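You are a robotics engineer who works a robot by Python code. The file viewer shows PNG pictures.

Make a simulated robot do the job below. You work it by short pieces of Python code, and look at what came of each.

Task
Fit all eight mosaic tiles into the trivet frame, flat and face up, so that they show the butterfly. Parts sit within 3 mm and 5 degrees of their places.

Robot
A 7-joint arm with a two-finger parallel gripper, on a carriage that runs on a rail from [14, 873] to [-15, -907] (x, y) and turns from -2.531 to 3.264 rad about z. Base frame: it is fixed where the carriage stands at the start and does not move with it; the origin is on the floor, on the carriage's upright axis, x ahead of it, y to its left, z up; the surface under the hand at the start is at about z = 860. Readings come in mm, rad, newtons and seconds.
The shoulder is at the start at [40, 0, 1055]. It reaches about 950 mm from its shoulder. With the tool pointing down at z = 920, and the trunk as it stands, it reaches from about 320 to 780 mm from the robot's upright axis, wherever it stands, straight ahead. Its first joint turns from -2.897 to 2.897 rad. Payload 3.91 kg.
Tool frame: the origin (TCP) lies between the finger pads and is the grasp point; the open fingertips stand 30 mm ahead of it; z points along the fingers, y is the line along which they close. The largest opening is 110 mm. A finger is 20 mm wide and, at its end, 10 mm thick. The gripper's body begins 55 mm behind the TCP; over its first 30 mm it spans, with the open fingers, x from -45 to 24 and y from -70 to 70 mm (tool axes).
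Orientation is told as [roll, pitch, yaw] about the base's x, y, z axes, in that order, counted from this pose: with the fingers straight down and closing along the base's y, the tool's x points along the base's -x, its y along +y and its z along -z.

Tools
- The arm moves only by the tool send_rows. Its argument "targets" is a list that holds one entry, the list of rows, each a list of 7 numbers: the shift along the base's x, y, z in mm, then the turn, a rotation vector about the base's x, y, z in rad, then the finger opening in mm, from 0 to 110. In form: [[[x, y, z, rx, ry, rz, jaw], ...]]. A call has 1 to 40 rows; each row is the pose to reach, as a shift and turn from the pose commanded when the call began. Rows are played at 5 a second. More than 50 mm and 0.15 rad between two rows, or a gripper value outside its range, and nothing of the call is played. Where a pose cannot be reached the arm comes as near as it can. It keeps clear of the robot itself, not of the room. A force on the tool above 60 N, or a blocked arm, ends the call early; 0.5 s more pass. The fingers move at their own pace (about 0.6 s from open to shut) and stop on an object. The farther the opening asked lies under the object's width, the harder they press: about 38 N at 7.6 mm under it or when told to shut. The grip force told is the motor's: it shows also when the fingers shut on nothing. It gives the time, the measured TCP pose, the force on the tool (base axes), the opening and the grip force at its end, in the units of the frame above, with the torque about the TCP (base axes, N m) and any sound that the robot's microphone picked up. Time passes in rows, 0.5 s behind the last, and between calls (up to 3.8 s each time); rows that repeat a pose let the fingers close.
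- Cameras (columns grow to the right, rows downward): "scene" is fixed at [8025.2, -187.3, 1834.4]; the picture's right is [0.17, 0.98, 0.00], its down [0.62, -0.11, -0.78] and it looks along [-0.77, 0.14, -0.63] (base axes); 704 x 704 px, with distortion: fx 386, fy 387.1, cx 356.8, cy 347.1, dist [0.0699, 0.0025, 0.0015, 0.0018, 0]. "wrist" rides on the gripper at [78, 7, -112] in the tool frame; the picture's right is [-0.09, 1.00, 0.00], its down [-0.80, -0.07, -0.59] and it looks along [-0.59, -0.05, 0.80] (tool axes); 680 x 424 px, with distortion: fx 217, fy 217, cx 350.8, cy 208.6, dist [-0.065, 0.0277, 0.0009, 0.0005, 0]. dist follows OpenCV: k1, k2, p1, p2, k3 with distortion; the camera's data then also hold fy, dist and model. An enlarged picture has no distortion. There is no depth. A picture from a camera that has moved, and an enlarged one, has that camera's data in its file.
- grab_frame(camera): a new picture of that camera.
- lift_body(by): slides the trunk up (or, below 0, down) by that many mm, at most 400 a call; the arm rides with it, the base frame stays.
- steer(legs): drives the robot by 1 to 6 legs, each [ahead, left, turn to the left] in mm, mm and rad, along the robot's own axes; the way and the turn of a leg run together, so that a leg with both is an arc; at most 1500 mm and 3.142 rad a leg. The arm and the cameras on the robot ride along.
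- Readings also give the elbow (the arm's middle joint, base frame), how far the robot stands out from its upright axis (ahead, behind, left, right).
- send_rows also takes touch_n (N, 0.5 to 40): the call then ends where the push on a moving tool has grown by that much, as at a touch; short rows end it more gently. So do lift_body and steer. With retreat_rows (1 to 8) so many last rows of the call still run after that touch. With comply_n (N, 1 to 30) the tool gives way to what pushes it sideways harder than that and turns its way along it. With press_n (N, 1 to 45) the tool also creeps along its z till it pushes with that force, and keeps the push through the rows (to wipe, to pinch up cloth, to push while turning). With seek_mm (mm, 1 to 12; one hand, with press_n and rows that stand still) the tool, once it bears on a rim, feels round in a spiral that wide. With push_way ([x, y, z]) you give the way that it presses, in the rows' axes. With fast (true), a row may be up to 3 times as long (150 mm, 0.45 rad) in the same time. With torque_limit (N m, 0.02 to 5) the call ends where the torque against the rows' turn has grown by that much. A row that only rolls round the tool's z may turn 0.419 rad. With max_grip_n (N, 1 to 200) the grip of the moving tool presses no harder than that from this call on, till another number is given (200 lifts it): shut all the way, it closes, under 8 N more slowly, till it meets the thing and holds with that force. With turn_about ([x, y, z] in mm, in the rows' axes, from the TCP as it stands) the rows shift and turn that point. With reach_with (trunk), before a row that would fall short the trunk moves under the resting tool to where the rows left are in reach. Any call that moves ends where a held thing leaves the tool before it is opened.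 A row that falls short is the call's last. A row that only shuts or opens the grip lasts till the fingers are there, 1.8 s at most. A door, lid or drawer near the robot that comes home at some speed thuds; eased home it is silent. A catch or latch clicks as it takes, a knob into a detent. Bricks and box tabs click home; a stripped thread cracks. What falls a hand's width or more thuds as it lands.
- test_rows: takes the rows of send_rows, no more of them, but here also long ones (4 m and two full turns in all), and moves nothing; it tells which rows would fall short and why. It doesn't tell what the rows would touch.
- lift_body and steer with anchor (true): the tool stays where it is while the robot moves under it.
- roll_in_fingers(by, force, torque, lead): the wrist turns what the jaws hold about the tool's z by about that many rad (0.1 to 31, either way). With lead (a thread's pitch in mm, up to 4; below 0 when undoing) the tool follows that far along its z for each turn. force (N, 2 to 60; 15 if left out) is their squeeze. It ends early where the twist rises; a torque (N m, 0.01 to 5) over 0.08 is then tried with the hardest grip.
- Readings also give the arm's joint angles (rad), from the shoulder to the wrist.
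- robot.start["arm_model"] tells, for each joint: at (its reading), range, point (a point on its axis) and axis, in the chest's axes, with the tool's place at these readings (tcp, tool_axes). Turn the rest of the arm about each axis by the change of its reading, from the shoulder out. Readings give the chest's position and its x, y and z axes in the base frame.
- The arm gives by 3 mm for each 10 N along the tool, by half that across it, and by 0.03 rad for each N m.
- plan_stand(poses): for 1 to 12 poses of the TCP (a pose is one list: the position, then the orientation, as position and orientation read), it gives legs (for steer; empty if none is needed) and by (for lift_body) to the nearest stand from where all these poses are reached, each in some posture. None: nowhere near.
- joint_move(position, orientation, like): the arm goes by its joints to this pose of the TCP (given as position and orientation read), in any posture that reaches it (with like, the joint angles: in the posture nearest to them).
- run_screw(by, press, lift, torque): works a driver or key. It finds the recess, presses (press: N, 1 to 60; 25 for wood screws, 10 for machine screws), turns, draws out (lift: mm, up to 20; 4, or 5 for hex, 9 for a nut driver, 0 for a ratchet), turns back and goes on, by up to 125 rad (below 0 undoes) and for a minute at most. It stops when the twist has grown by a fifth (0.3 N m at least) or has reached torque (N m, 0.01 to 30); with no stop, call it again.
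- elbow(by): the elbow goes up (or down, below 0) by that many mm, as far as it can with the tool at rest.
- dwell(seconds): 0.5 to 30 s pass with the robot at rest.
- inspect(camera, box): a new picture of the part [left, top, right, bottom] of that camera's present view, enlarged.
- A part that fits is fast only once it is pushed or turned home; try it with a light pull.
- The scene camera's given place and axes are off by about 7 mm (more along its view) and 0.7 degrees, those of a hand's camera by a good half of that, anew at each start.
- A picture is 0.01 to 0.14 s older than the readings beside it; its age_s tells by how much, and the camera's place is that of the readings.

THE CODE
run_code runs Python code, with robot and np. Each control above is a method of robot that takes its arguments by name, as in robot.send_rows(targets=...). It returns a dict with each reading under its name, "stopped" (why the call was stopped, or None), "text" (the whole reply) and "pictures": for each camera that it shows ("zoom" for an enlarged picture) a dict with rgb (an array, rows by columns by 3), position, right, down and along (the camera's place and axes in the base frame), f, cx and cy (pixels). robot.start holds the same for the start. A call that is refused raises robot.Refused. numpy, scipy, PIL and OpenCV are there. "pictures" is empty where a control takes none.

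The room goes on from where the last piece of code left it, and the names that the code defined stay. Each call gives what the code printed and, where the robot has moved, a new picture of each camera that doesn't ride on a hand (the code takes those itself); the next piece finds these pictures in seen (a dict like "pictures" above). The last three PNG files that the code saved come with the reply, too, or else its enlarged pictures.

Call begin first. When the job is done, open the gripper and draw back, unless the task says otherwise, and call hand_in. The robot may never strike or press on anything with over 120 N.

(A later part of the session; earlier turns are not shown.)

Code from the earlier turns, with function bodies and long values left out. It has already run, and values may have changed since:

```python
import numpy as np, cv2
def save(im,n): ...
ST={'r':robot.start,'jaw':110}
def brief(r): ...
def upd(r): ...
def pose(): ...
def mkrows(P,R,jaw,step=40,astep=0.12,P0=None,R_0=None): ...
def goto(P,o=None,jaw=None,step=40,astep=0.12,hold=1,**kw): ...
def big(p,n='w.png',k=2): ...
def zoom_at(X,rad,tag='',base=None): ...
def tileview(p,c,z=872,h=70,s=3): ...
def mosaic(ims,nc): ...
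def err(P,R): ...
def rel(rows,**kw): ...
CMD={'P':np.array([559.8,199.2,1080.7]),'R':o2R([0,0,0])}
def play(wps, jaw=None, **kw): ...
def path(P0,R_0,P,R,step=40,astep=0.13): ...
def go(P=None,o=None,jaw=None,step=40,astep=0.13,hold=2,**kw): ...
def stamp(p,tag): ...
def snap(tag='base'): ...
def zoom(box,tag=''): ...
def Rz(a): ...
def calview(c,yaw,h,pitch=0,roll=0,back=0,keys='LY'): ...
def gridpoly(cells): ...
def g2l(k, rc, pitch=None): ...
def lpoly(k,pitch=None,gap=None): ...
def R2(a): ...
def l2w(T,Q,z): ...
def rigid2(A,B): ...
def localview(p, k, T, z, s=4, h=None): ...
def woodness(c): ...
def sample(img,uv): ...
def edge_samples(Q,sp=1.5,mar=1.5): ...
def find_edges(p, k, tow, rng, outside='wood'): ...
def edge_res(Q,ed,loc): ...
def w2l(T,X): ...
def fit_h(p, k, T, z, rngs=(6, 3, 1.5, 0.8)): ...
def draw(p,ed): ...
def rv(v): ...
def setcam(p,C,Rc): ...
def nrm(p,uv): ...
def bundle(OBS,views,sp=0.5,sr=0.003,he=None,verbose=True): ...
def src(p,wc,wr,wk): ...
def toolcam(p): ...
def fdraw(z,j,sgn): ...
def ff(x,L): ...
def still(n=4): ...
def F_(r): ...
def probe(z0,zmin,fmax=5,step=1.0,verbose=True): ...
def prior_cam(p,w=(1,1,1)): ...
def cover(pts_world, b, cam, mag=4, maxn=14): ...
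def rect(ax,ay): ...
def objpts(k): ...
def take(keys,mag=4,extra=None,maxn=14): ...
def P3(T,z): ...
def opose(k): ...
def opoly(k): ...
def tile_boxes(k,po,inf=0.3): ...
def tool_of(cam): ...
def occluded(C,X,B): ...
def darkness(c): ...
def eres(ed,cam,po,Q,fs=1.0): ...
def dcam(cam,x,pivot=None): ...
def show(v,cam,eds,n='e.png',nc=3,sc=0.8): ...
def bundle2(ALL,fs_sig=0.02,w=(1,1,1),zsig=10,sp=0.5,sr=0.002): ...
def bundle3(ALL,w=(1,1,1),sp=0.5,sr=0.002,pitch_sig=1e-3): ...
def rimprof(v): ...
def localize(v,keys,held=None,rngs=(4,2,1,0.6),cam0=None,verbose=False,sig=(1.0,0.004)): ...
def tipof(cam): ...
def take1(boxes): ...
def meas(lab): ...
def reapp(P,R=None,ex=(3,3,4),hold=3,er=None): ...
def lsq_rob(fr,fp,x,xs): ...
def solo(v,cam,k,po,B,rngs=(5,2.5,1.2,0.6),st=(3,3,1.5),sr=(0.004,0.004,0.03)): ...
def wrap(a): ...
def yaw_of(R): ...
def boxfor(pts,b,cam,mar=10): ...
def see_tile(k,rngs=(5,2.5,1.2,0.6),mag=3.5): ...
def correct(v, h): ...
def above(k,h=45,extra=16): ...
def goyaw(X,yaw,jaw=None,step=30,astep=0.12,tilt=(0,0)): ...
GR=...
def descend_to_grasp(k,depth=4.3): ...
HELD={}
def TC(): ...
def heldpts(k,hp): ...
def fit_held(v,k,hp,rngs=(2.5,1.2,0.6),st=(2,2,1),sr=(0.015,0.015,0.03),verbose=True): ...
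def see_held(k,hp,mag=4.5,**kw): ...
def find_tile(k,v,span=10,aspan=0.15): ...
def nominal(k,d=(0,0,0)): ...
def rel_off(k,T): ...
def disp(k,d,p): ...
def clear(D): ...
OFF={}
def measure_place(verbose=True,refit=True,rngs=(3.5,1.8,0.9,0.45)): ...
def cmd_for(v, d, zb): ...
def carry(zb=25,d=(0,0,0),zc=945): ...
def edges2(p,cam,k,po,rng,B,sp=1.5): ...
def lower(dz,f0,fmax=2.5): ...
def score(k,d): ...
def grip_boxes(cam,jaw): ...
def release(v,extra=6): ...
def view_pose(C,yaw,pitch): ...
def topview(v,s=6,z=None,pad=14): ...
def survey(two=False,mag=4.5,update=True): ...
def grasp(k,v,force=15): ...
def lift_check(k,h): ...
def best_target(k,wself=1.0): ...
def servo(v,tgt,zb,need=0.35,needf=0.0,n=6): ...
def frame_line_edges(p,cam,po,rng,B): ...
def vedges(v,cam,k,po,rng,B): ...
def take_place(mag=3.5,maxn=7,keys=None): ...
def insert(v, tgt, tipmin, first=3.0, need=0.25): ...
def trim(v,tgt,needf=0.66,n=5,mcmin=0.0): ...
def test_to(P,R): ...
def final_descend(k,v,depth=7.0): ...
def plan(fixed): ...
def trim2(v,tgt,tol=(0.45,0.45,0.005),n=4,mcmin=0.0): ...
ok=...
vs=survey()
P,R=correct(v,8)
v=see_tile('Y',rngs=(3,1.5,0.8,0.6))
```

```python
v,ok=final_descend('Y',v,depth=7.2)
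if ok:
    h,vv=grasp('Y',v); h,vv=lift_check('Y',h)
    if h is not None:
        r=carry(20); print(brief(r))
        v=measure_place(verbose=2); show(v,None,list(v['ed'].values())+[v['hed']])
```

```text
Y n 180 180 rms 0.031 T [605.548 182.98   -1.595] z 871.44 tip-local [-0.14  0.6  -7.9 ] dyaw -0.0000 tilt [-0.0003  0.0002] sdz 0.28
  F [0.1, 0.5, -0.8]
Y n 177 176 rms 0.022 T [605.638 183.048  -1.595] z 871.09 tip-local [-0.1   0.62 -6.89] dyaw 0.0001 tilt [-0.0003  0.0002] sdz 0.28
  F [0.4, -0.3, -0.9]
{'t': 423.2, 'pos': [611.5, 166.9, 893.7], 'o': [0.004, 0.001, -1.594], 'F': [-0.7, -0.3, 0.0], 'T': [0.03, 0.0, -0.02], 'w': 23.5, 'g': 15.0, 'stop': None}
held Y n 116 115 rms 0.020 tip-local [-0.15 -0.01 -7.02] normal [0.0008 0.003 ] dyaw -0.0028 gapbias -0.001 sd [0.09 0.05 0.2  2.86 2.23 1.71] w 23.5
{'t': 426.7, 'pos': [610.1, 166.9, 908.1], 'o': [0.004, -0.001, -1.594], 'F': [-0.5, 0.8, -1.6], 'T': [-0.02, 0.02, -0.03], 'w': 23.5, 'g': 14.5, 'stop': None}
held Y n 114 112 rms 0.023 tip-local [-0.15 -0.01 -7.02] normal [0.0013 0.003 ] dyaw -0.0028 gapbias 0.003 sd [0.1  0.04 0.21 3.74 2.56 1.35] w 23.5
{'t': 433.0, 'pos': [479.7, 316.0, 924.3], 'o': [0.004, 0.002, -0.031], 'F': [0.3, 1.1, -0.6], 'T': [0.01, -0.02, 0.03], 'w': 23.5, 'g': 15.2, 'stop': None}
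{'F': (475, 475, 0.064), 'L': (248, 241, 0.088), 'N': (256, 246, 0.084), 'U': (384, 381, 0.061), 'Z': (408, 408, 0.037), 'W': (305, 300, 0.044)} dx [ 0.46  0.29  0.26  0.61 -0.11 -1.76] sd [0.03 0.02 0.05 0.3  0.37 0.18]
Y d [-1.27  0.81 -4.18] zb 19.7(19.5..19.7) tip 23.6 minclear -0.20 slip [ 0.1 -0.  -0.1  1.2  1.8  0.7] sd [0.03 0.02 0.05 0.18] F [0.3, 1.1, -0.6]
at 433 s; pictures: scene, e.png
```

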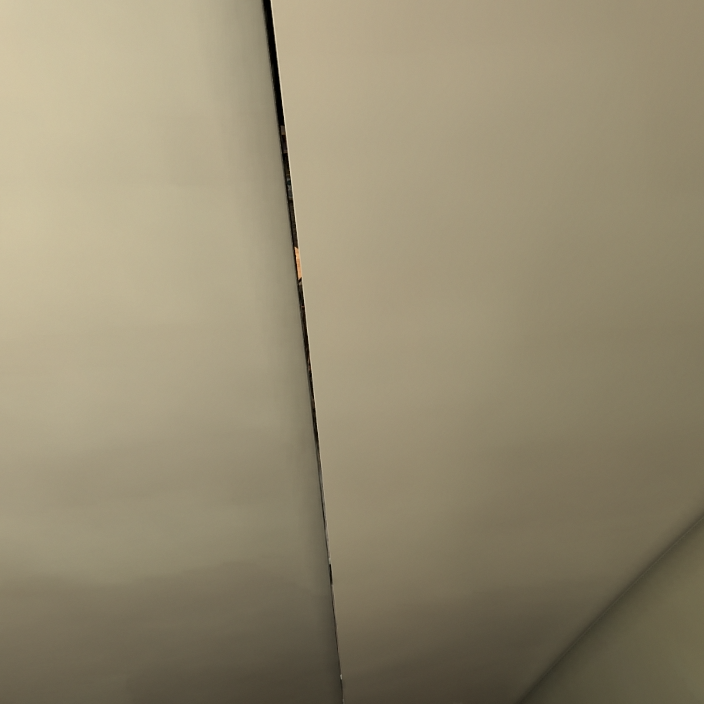

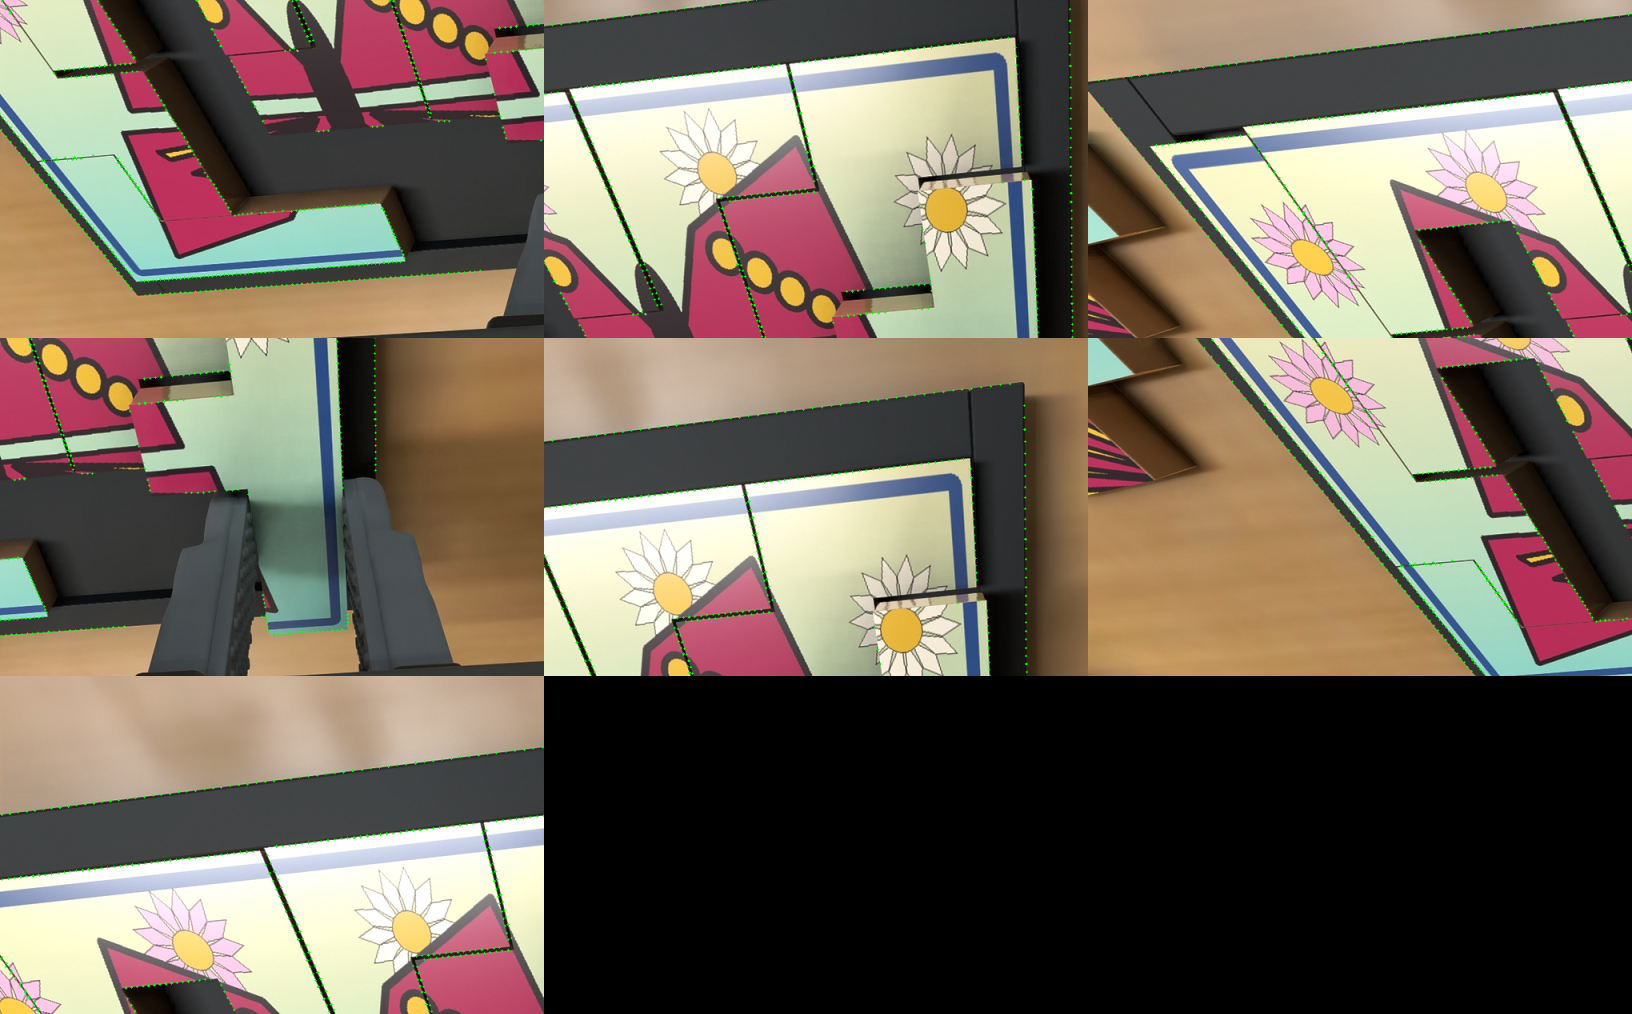

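```python
print(best_target('Y'))
v,ok=servo(v,(-0.25,0.0,0),12.7,need=0.42,n=7)
if ok: v,ok=insert(v,(-0.25,0.0,0),6.0)
print(ok,{''.join(a):round(float(b),2) for a,b in v['cl'].items()})
show(v,None,list(v['ed'].values())+[v['hed']])
```

```text
[-0.36004835 -0.0402376  -0.00126602]
Y d [ 0.58 -0.56 -4.58] zb 12.8(12.7..12.8) tip 16.7 minclear 0.15 slip [ 0.1  0.  -0.1  0.9  1.   0.6] sd [0.03 0.02 0.05 0.18] F [0.3, 0.9, -0.7]
Y d [-0.34 -0.53  4.08] zb 12.5(12.5..12.6) tip 16.5 minclear 0.11 slip [ 0.1  0.  -0.   0.8  1.5  0.7] sd [0.03 0.02 0.05 0.19] F [0.2, 0.4, -1.5]
Y d [-0.99  0.65  4.1 ] zb 13.0(12.9..13.0) tip 17.0 minclear -0.07 slip [ 0.1  0.  -0.   0.7  1.3  0.8] sd [0.03 0.02 0.05 0.18] F [-0.4, 0.4, -0.4]
Y d [-0.13 -0.47  3.95] zb 13.3(13.2..13.3) tip 17.3 minclear 0.18 slip [0.  0.  0.  0.6 1.2 0.9] sd [0.03 0.02 0.05 0.18] F [0.1, 0.3, -1.1]
Y d [-0.    0.22  3.85] zb 13.2(13.2..13.3) tip 17.2 minclear 0.38 slip [ 0.1  0.  -0.   0.7  1.2  0.9] sd [0.03 0.02 0.05 0.18] F [1.1, 0.2, -0.4]
Y d [0.69 0.21 4.09] zb 12.8(12.7..12.8) tip 16.7 minclear 0.08 slip [ 0.1  0.  -0.1  0.8  0.8  0.7] sd [0.03 0.02 0.05 0.17] F [-0.4, 0.2, -0.7]
Y d [-0.23  0.4   3.88] zb 12.3(12.2..12.4) tip 16.3 minclear 0.20 slip [ 0.  -0.  -0.   0.7  1.4  1.2] sd [0.03 0.02 0.05 0.18] F [-0.4, 0.1, 0.4]
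False {'YFu': 1.01, 'YFl': 0.2, 'WYl': 1.05, 'WYu': 1.01}
at 440 s; pictures: scene, e.png
```

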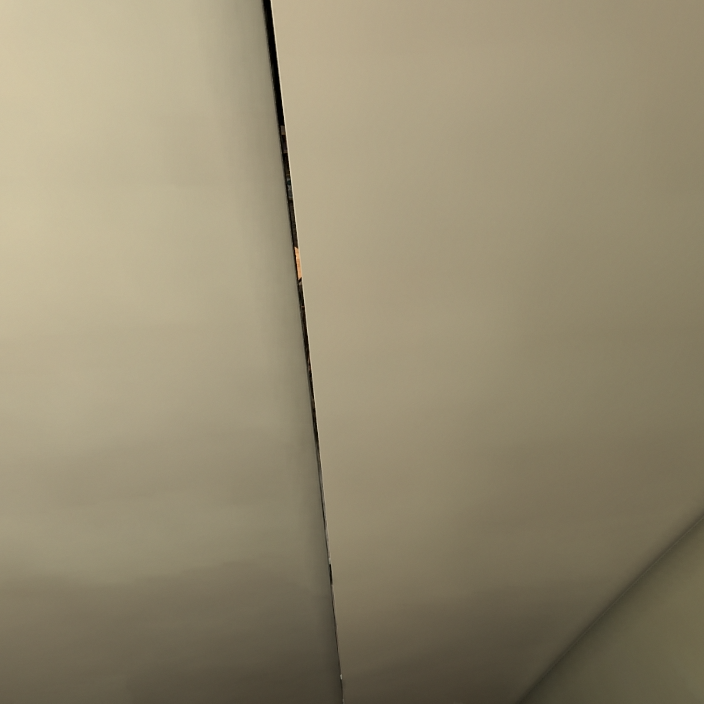

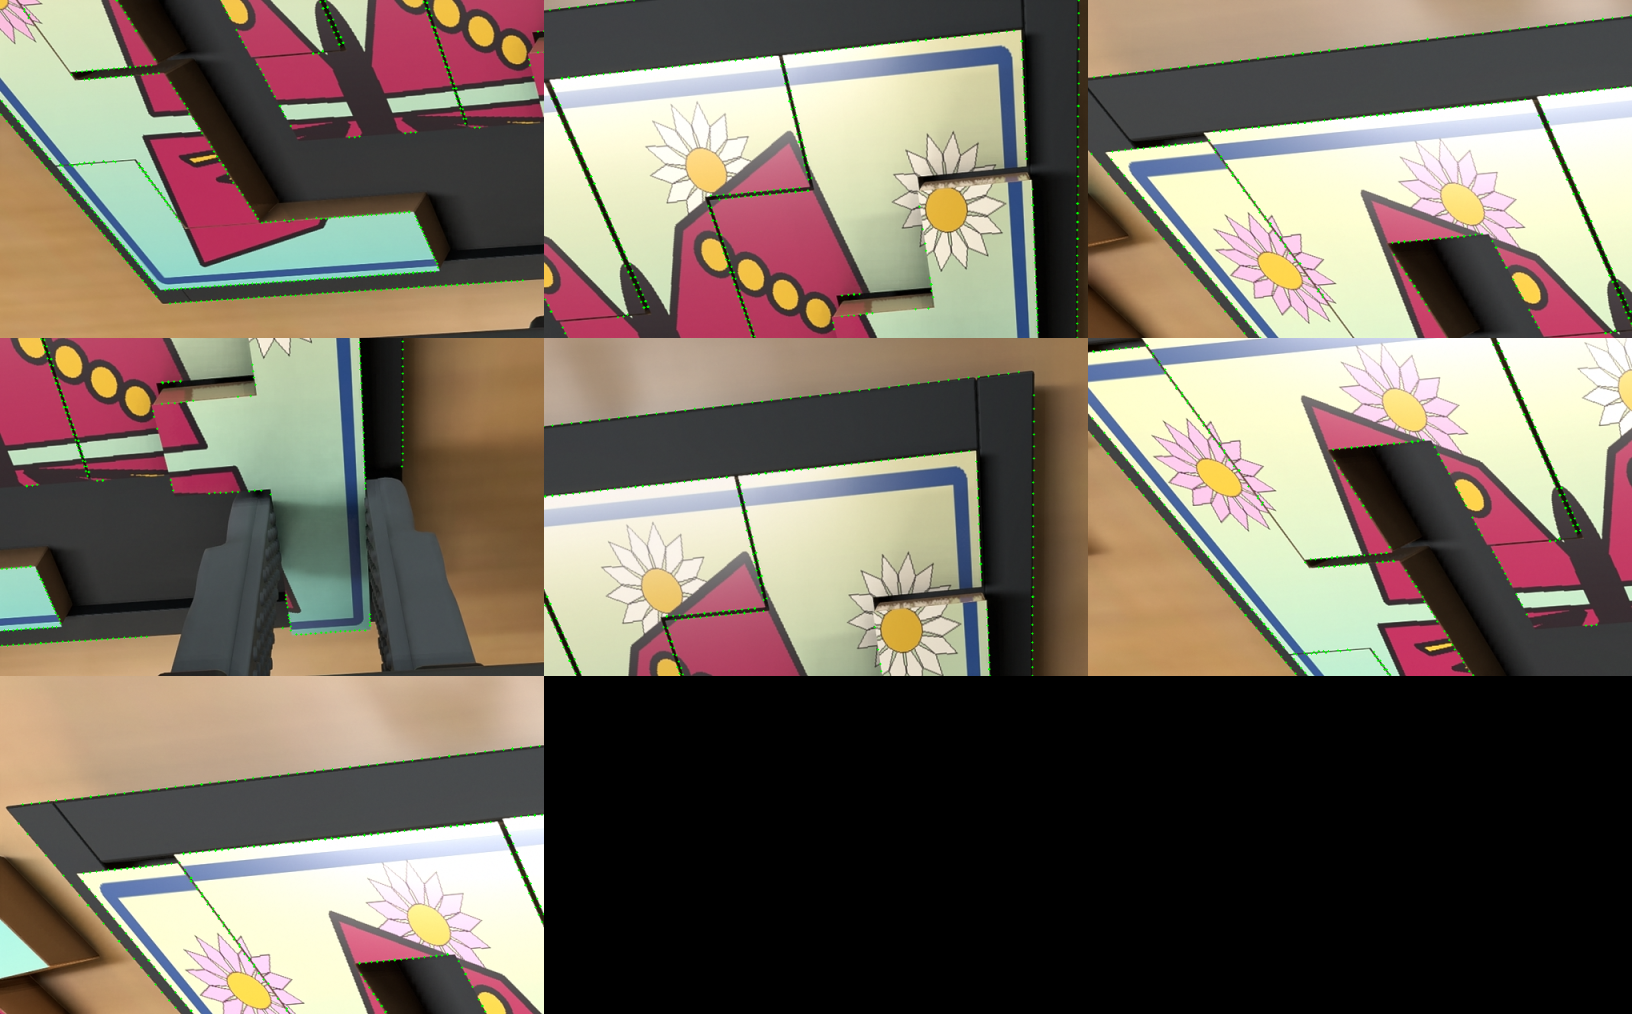

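```python
def wallc(v): return min([c for kk,c in v['cl'].items() if kk[1]=='F'] or [9])
def tilec(v): return min([c for kk,c in v['cl'].items() if kk[1]!='F'] or [9])
def sc_(v): return {''.join(a):round(float(b),2) for a,b in v['cl'].items()}
f0=F_(still(6))
f=lower(3,f0); print(f); v=measure_place(); print(sc_(v))
if f[2]<2.5 and abs(v['slip'][2])<0.5:
    f=lower(v['zb']-6.8,f0); print(f); v=measure_place(); print(sc_(v))
    for i in range(4):
        if wallc(v)>0.25 and tilec(v)>0: break
        P,R=cmd_for(v,(-0.3,-0.15,v['d'][2]),v['zb']); P[2]=CMD['P'][2]; r=go(P,CMD['R'],hold=4); print('  f',np.round(F_(r)-f0,1)); v=measure_place(); print(sc_(v))
save(v['pics'][1]['rgb'],'e.png')
```

```text
[-0.29  0.12  0.41]
Y d [-0.27  0.45  3.72] zb 9.5(9.5..9.5) tip 13.4 minclear 0.16 slip [ 0.2  0.  -0.1  0.7 -0.1  1.1] sd [0.03 0.02 0.05 0.19] F [-0.5, -0.1, -0.4]
{'YFu': 1.04, 'YFl': 0.16, 'WYl': 1.11, 'WYu': 0.98}
[-0.25  0.17  0.37]
Y d [-1.03 -0.26  3.93] zb 6.3(6.3..6.3) tip 10.2 minclear 0.22 slip [ 0.1 -0.  -0.1  0.2  0.   1. ] sd [0.03 0.02 0.05 0.2 ] F [-0.1, -0.5, -1.1]
{'YFu': 1.8, 'YFl': 0.86, 'WYl': 0.39, 'WYu': 0.22}
at 444 s; pictures: scene, e.png
```

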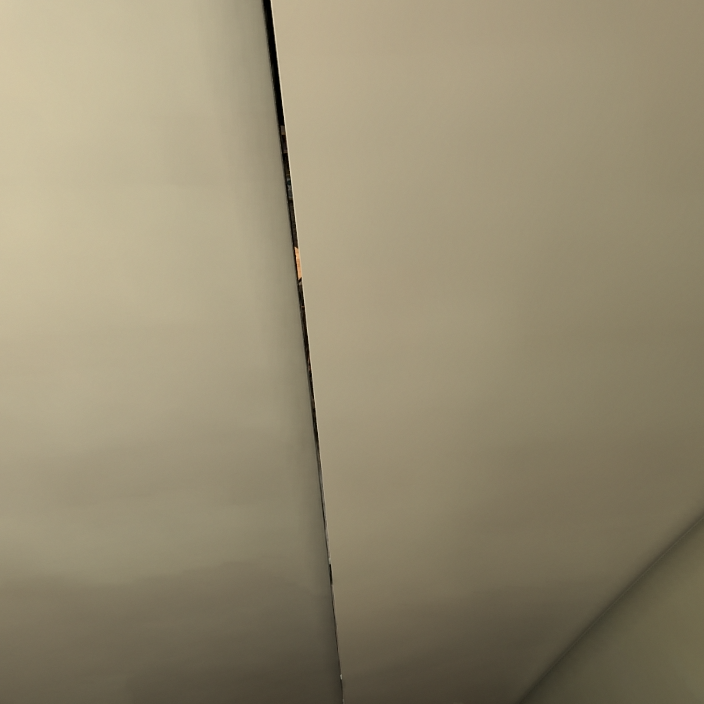

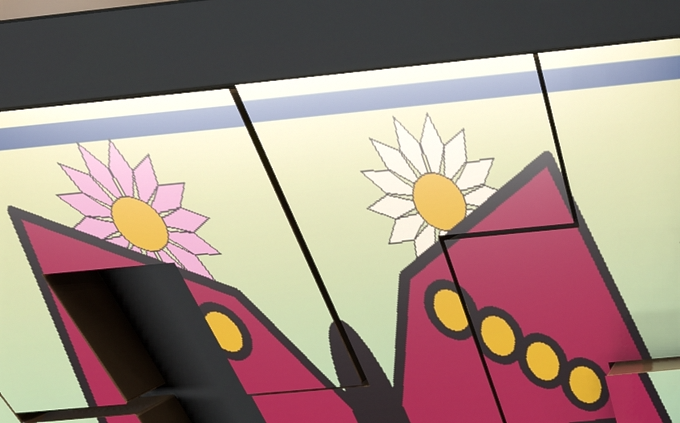

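```python
v,ok=insert(v,(-0.5,0.0,0.004),6.0,need=-1); print(ok,sc_(v))
if ok: v=trim2(v,(-0.55,0.3,0.004),tol=(0.55,0.45,0.005),mcmin=-0.05); print(sc_(v)); D,m=plan({**OFF,'Y':v['d']}); print(D['P'],D['V'],{''.join(a):round(float(b),2) for a,b in clear(D).items() if 'P' in a or 'V' in a})
save(v['pics'][3]['rgb'],'e.png')
```

```text
Y d [-1.03 -0.26  3.76] zb 4.0(4.0..4.1) tip 7.9 minclear 0.21 slip [ 0.2  0.  -0.1  0.5 -0.1  1.2] sd [0.03 0.02 0.05 0.2 ] F [0.1, 1.2, -0.5]
   f [-0.1  0.1 -0.1]
Y d [-0.92 -0.21  3.51] zb 1.8(1.8..1.8) tip 5.7 minclear 0.33 slip [ 0.1  0.  -0.1 -0.  -0.7  1.4] sd [0.03 0.02 0.05 0.21] F [0.0, 0.6, -0.4]
   f [-0.1  0.   0.1]
True {'YFu': 1.69, 'YFl': 0.82, 'WYl': 0.46, 'WYu': 0.33}
  f [-0.1  0.  -0.2]
Y d [-0.88 -0.19  3.37] zb 1.8(1.8..1.8) tip 5.7 minclear 0.37 slip [ 0.1  0.  -0.1  0.  -0.5  1.6] sd [0.03 0.02 0.05 0.21] F [-0.2, -0.3, -0.4]
  f [-0.3 -0.4  0.7]
Y d [-0.78  0.63  3.06] zb 1.9(1.8..1.9) tip 5.7 minclear 0.01 slip [ 0.1  0.  -0.1  0.3  0.3  1.5] sd [0.03 0.02 0.05 0.21] F [-0.2, -0.9, 0.0]
future 0.59
{'YFu': 1.56, 'YFl': 0.01, 'WYl': 1.32, 'WYu': 0.47}
[-0.1851189   0.02765365  0.00275474] [-0.27198584 -0.83868322  0.00206337] {'PFu': 0.87, 'PYl': 1.39, 'PVd': 0.93, 'LVd': 1.29, 'LPl': 1.41, 'PYd': 1.18, 'PWd': 1.14, 'PVr': 1.49, 'VZd': 1.05, 'NVl': 0.59, 'VZl': 1.21, 'UVr': 0.59, 'UVl': 0.66, 'UVu': 0.91}
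at 452 s; pictures: scene, e.png
```

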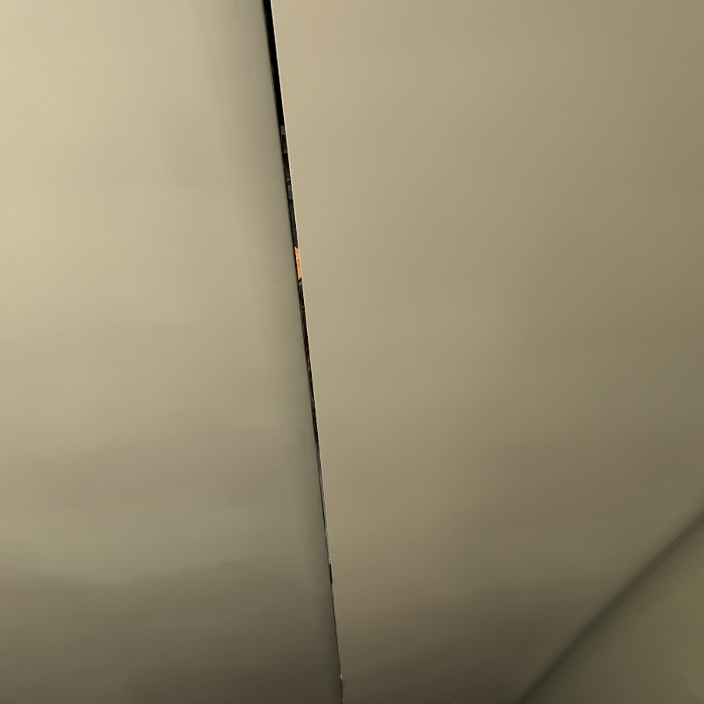

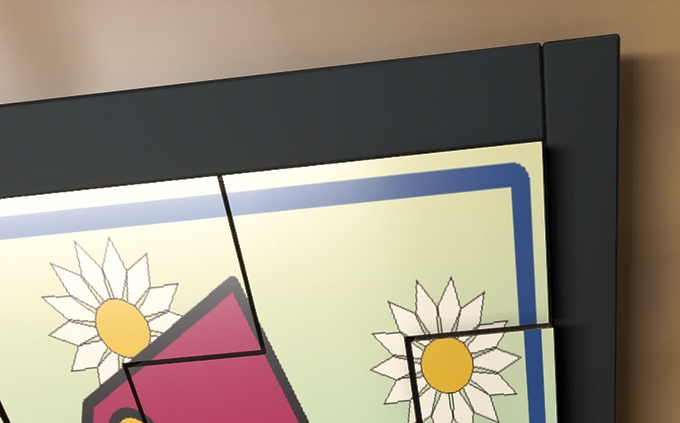

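```python
release(v); vs=survey(); save(topview(vs[0]),'top.png')
go([450,120,985],[0,0,0],jaw=40)
GR['P']=((0.5,3.51),-np.pi/2,24.3)
above('P',h=40,extra=14); print(ST['r']['joint angles'])
v=see_tile('P'); P,R=correct(v,8); go(P,R,step=10)
v=see_tile('P',rngs=(3,1.5,0.8,0.6)); show(v,v['cam'],v['ed'].values(),sc=1.0)
```

```text
{'t': 453.2, 'pos': [479.8, 316.3, 906.6], 'o': [0.004, 0.001, -0.024], 'F': [1.2, 0.4, 1.0], 'T': [0.02, 0.01, 0.02], 'w': 31.7, 'g': 0.1, 'stop': None} []
{'F': (595, 595, 0.025)} dx [ 0.32  0.72 -0.4   0.89 -0.13 -0.54] sd [0.13 0.2  0.05 1.12 0.87 0.26]
L n 283 283 rms 0.041 d [ 0.43 -0.68  2.75] moved [-0.   -0.01 -0.02] top-rim 6.33 tilt [ 1.2 -1.1] gb 0.000 sd [0.21 4.09 4.84]
N n 378 378 rms 0.026 d [ 0.88 -0.79 -1.99] moved [-0.01 -0.01 -0.03] top-rim 6.07 tilt [0.5 3.2] gb 0.009 sd [0.33 5.25 4.43]
U n 527 527 rms 0.026 d [-0.52 -0.89 -4.14] moved [ 0.   -0.01  0.1 ] top-rim 6.15 tilt [-5.   2.8] gb 0.001 sd [0.19 3.84 6.14]
Z n 468 468 rms 0.034 d [-0.73 -0.29 -1.05] moved [-0.   -0.01  0.02] top-rim 6.25 tilt [-3.8 -5.3] gb 0.006 sd [0.19 6.67 6.22]
W n 417 417 rms 0.036 d [-0.65 -0.15 -0.93] moved [-0.01 -0.02 -0.25] top-rim 6.23 tilt [-3.1 -4. ] gb 0.010 sd [0.3  4.17 5.42]
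Y n 376 376 rms 0.056 d [-0.79  0.66  1.47] moved [-0.    0.02 -1.6 ] top-rim 6.34 tilt [-2.5 -6.6] gb 0.003 sd [0.37 5.73 4.48]
future clearance 0.59
{'YFu': 1.58, 'YFl': 0.07, 'LFu': 0.26, 'LNd': 0.18, 'LFr': 0.03, 'LNl': 0.52, 'WZr': 0.83, 'WYl': 1.43, 'NUd': 2.21, 'NFr': -0.03, 'WYu': 0.5, 'WZd': 0.73, 'UZu': 0.33, 'UZl': 1.24, 'NUl': 0.48, 'WFd': 0.14, 'WFl': 0.92, 'ZFd': 0.06, 'UFd': 0.12, 'NFd': 1.63}
[0.7, 0.281, 0.349, 2.238, -0.159, 0.646, -1.876]
P n 143 137 rms 0.045 T [408.203  45.274  -3.071] z 871.29 tip-local [ 0.08 -1.33 38.83] dyaw -0.0011 tilt [0.0001 0.0005] sdz 0.29
P n 231 222 rms 0.046 T [409.001  45.696  -3.071] z 871.22 tip-local [1.55 0.08 8.11] dyaw -0.0017 tilt [0.0002 0.0006] sdz 0.24
at 465 s; pictures: scene, top.png, e.png
```

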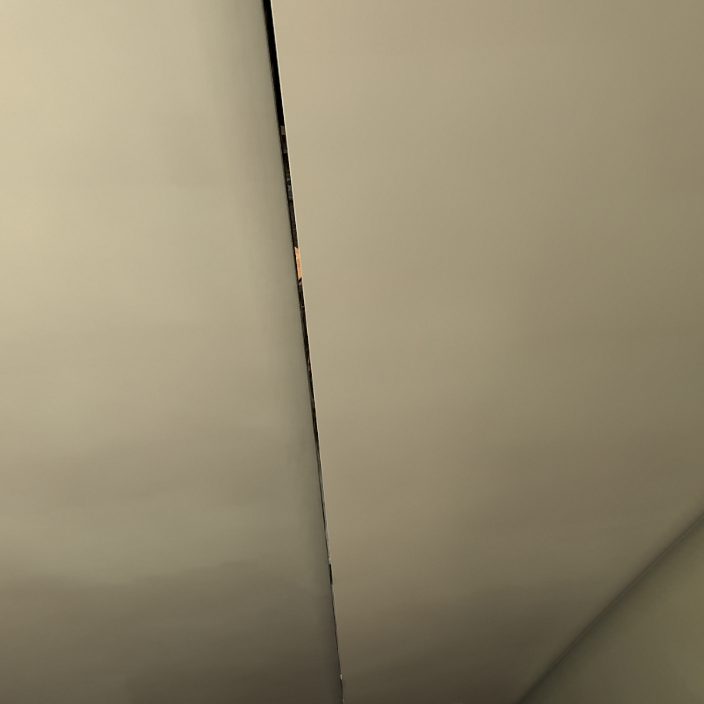

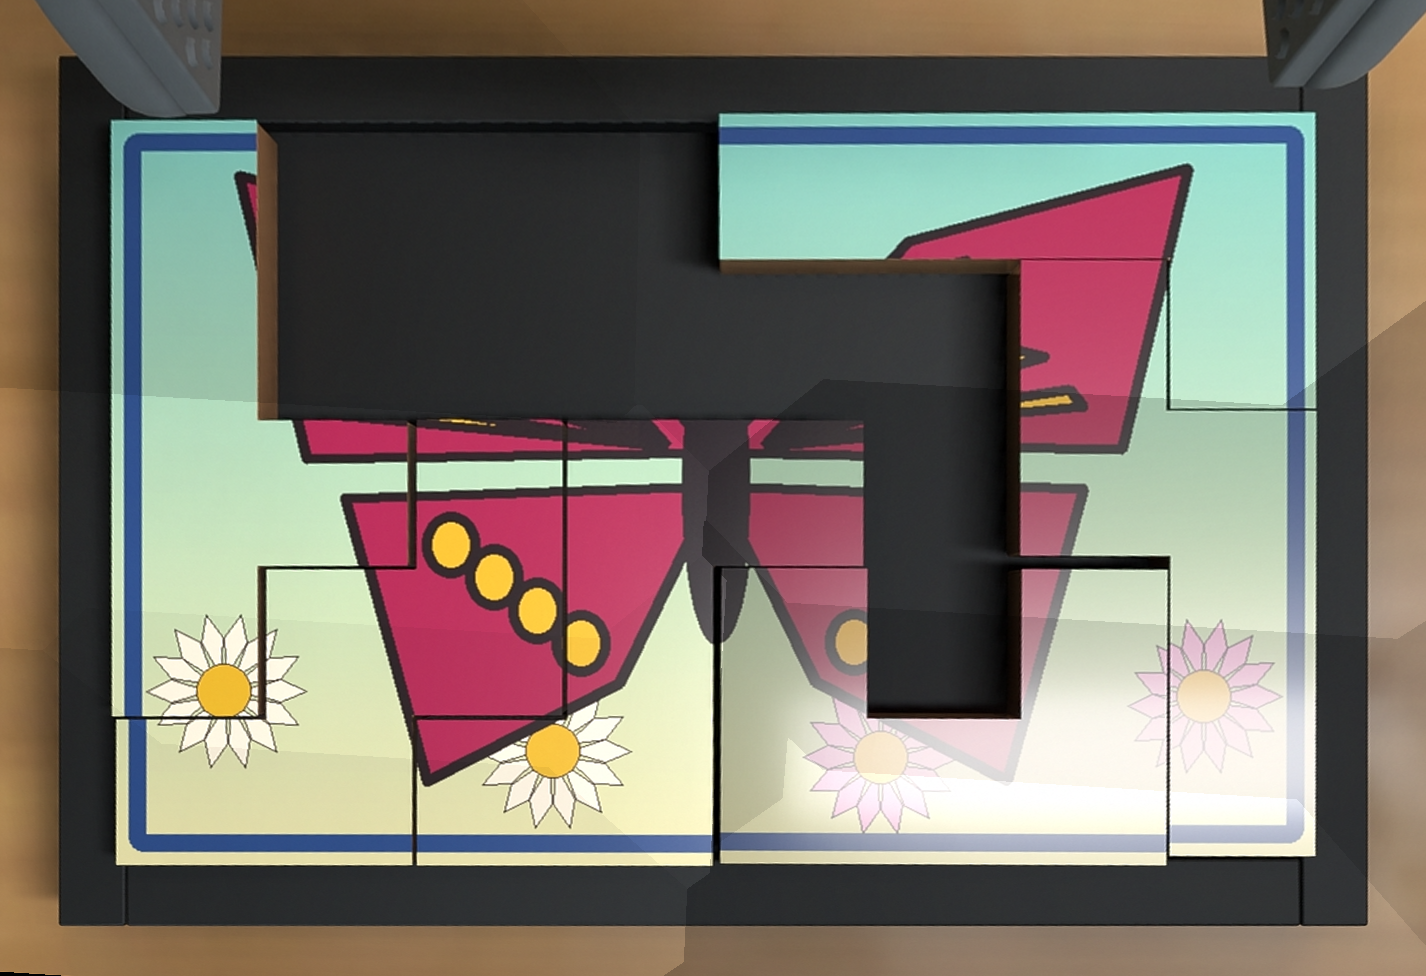

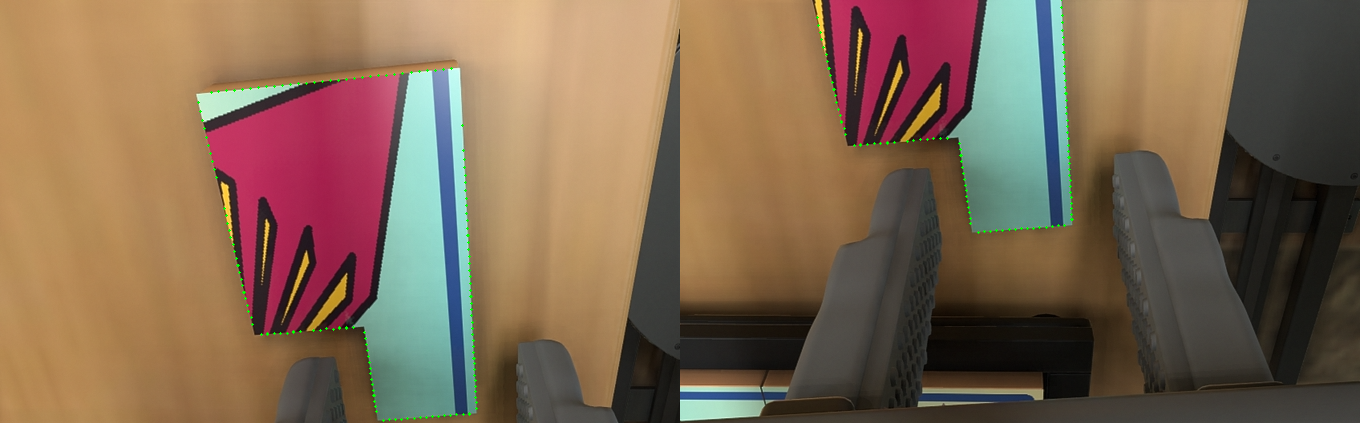

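```python
v,ok=final_descend('P',v,depth=8.0)
if ok:
    h,vv=grasp('P',v,force=22)
    for dz in (2,3):
        r=go(CMD['P']+[0,0,dz],step=2,hold=3)
        if r['stopped']: break
    for i in range(3):
        h2,vv=see_held('P',h,st=(1,1,.5),sr=(.02,.02,.02)); r=still(12); print(brief(r),F_(r))
    show(vv,None,[vv['hed']],n='h.png',sc=1.0)
```

```text
P n 211 208 rms 0.036 T [408.568  45.759  -3.071] z 871.17 tip-local [-0.81  0.85 -7.62] dyaw -0.0019 tilt [0.0001 0.0006] sdz 0.22
  F [-0.4, 0.8, 0.2]
{'t': 470.7, 'pos': [396.4, 74.4, 892.8], 'o': [0.0, 0.0, 1.638], 'F': [0.0, 0.6, 0.0], 'T': [-0.04, 0.04, -0.01], 'w': 23.2, 'g': 22.2, 'stop': None}
held P n 147 142 rms 0.034 tip-local [-0.01  0.75 -7.64] normal [ 0.0011 -0.0007] dyaw 0.0014 gapbias 0.001 sd [0.07 0.04 0.17 2.81 2.4  2.21] w 23.2
held P n 145 139 rms 0.037 tip-local [-0.01  0.76 -7.62] normal [ 0.0021 -0.0006] dyaw 0.0013 gapbias 0.001 sd [0.08 0.05 0.24 8.68 4.96 2.58] w 23.2
{'t': 475.2, 'pos': [396.8, 73.9, 898.2], 'o': [0.0, 0.0, 1.638], 'F': [0.2, -1.2, -1.1], 'T': [-0.01, 0.0, 0.0], 'w': 23.2, 'g': 22.1, 'stop': None} [ 0.19  0.02 -0.71]
held P n 143 138 rms 0.037 tip-local [-0.02  0.75 -7.63] normal [ 0.0018 -0.0011] dyaw 0.0013 gapbias 0.001 sd [0.08 0.05 0.24 8.65 4.91 2.61] w 23.2
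{'t': 477.7, 'pos': [396.8, 73.9, 898.2], 'o': [0.0, 0.0, 1.638], 'F': [1.0, -0.1, -0.6], 'T': [0.02, -0.03, 0.01], 'w': 23.2, 'g': 22.1, 'stop': None} [-0.12 -0.06 -0.71]
held P n 143 138 rms 0.037 tip-local [-0.02  0.75 -7.63] normal [ 0.002  -0.0011] dyaw 0.0012 gapbias 0.001 sd [0.08 0.05 0.24 8.72 4.93 2.65] w 23.2
{'t': 480.2, 'pos': [396.8, 73.8, 898.2], 'o': [0.0, 0.0, 1.638], 'F': [0.4, -0.1, -1.6], 'T': [0.0, 0.0, -0.01], 'w': 23.2, 'g': 22.5, 'stop': None} [-0.03  0.04 -0.76]
at 480 s; pictures: scene, h.png
```

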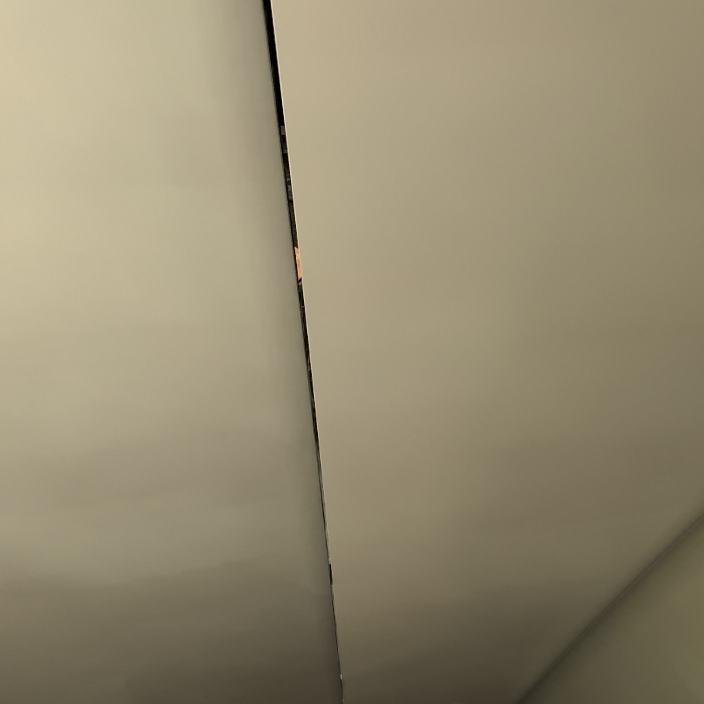

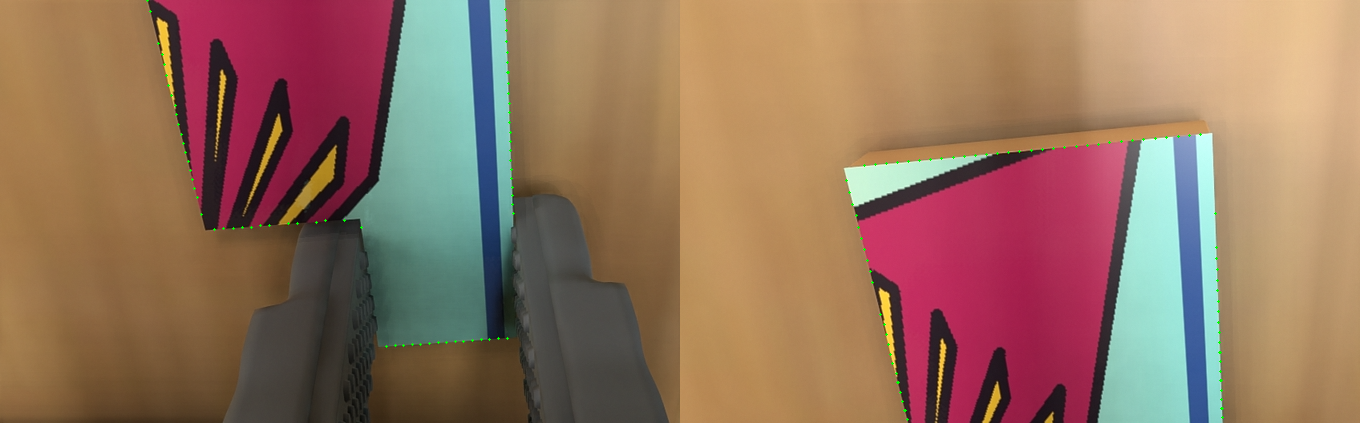

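```python
HELD.update(k='P',hp=h2)
r=carry(20,d=(-0.3,0,0)); print(brief(r))
v=measure_place(verbose=2); print(sc_(v)); show(v,None,list(v['ed'].values())+[v['hed']])
```

```text
{'t': 491.0, 'pos': [503.1, 241.6, 923.0], 'o': [0.004, 0.001, -1.596], 'F': [0.4, -0.1, -1.7], 'T': [-0.04, 0.02, 0.0], 'w': 23.2, 'g': 22.2, 'stop': None}
{'F': (332, 332, 0.068), 'L': (51, 51, 0.028), 'N': (10, 10, 0.055), 'U': (214, 204, 0.082), 'Z': (240, 240, 0.052), 'W': (312, 307, 0.035), 'Y': (412, 409, 0.027)} dx [ 0.12 -0.43 -0.42 -0.17  0.47  0.52] sd [0.04 0.03 0.07 0.53 0.72 0.24]
P d [-1.14 -0.02  0.59] zb 19.1(18.9..19.2) tip 22.5 minclear 0.21 slip [ 0.  -0.  -0.   0.1 -0.  -0.7] sd [0.04 0.03 0.07 0.24] F [0.4, -0.1, -1.7]
{'PFu': 1.92, 'PYl': 1.4, 'LPl': 1.33, 'PYd': 0.29, 'PWd': 0.21}
at 491 s; pictures: scene, e.png
```

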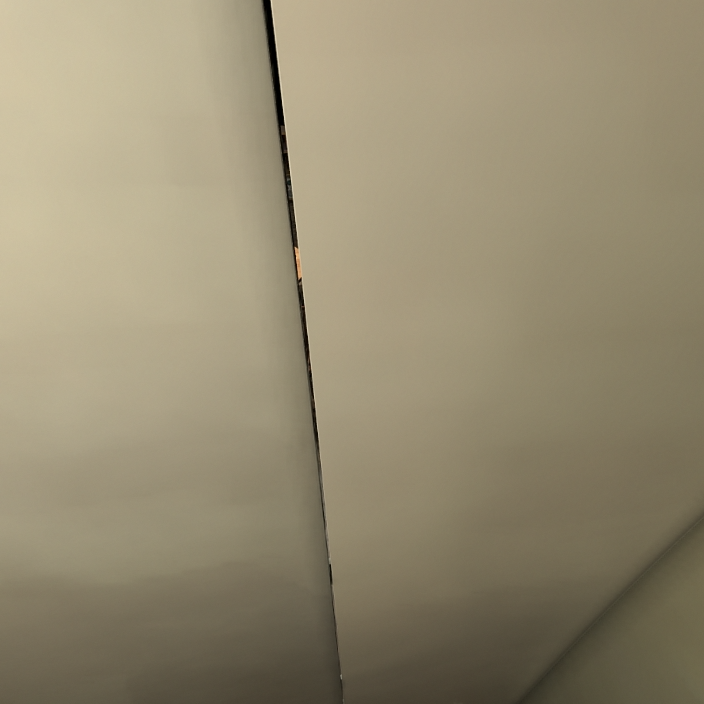

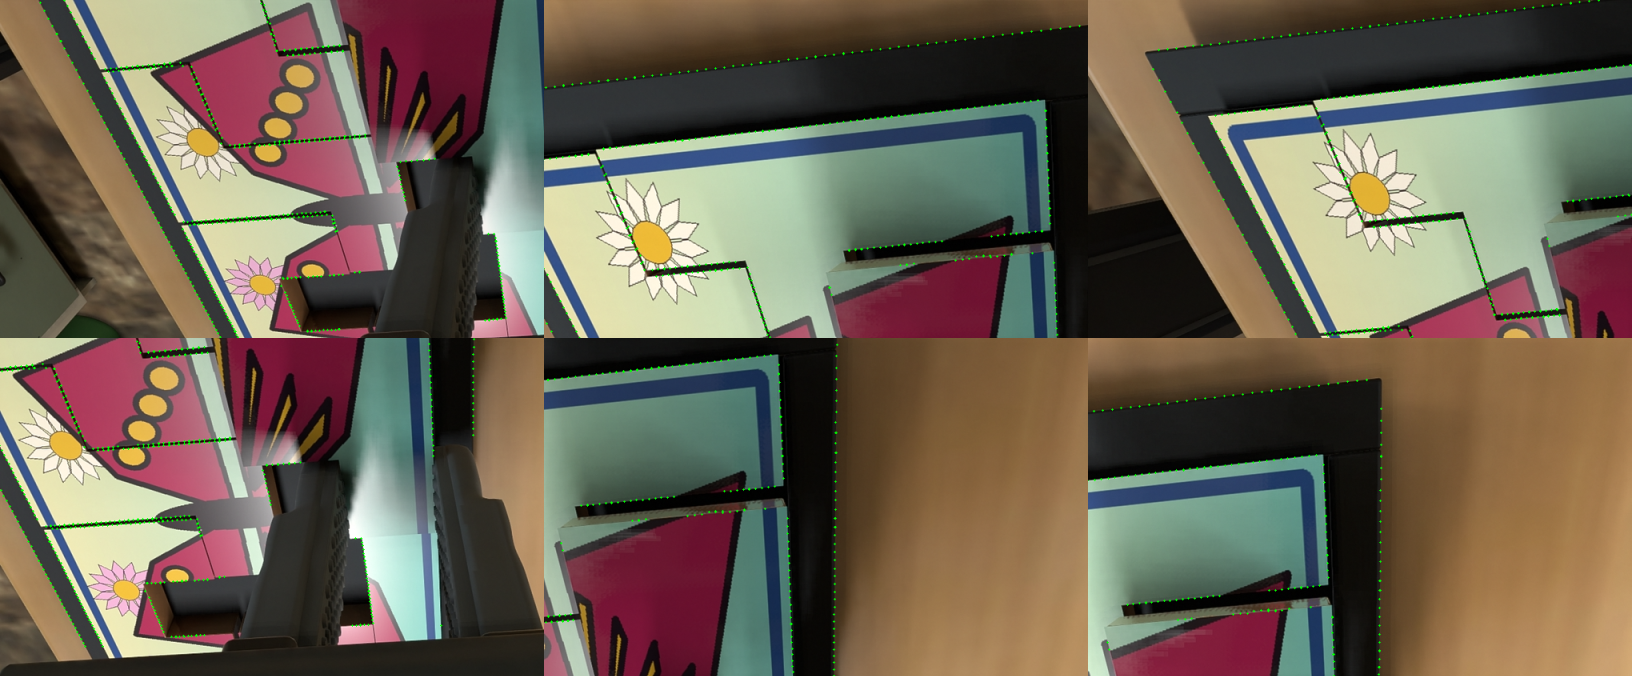

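```python
v,ok=servo(v,(-0.25,0.0,0),12.7,need=0.5,n=5)
if ok: v,ok=insert(v,(-0.3,0.0,0),6.0)
print(ok,sc_(v))
if ok: v=trim2(v,(0.3,0.1,0),tol=(0.5,0.6,0.005),mcmin=-0.05); print(sc_(v)); D,m=plan({**OFF,'P':v['d']}); print(D['V'],{''.join(a):round(float(b),2) for a,b in clear(D).items() if 'V' in a})
show(v,None,list(v['ed'].values())+[v['hed']])
```

```text
P d [-0.58 -0.13  0.89] zb 13.1(12.9..13.2) tip 16.4 minclear 0.78 slip [ 0.1 -0.  -0.1  0.4 -0.5 -0.9] sd [0.04 0.03 0.07 0.24] F [-0.4, -0.3, -0.6]
ok, future 9.00
P d [-0.51 -0.2  -0.16] zb 10.2(10.1..10.4) tip 13.6 minclear 0.85 slip [ 0.  -0.  -0.1  0.1 -0.7  0.2] sd [0.03 0.03 0.07 0.25] F [-0.7, -0.1, -0.8]
   f [-0.6  0.2  0.3]
P d [-0.44 -0.21  0.21] zb 6.1(6.0..6.2) tip 9.4 minclear 0.92 slip [ 0.  -0.  -0.1  0.3 -0.6 -0.3] sd [0.03 0.03 0.07 0.28] F [0.9, 0.4, -1.0]
   f [-0.2 -0.1  0.4]
P d [-0.24  0.75  0.57] zb 3.7(3.5..3.8) tip 7.0 minclear 0.62 slip [ 0.  -0.  -0.   0.3 -1.3 -0.5] sd [0.03 0.03 0.06 0.26] F [0.7, 1.4, -0.2]
   f [-0.4  0.1  0.1]
P d [-0.26  0.74  0.95] zb 2.4(2.3..2.6) tip 5.8 minclear 0.65 slip [ 0.  -0.  -0.   0.1  0.  -0.9] sd [0.03 0.03 0.06 0.27] F [-0.1, 0.0, -1.1]
   f [-0.4 -0.1  0.3]
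True {'PFu': 1.02, 'PYl': 0.65, 'LPl': 2.09, 'PYd': 1.17, 'PWd': 1.09}
  f [ 0.2 -0.2  0.3]
P d [-0.36 -0.3   0.99] zb 2.2(2.1..2.4) tip 5.6 minclear 1.00 slip [ 0.1  0.  -0.   0.2 -0.3 -1.1] sd [0.03 0.03 0.06 0.27] F [0.5, 1.0, -1.0]
  f [-0.4 -0.   0.7]
P d [ 0.61 -0.42  0.44] zb 2.3(2.1..2.4) tip 5.6 minclear 0.17 slip [ 0.1 -0.  -0.1  0.4 -0.2 -0.5] sd [0.03 0.03 0.06 0.27] F [0.5, -0.3, 0.5]
future 0.59
{'PFu': 0.17, 'PYl': 1.79, 'LPl': 0.92, 'PYd': 2.04, 'PWd': 1.96}
[-0.09057872 -0.84457684  0.0020432 ] {'PVd': 1.46, 'LVd': 1.11, 'PVr': 1.07, 'VZd': 1.23, 'NVl': 0.59, 'VZl': 1.21, 'UVr': 0.59, 'UVl': 0.66, 'UVu': 1.09}
at 502 s; pictures: scene, e.png
```

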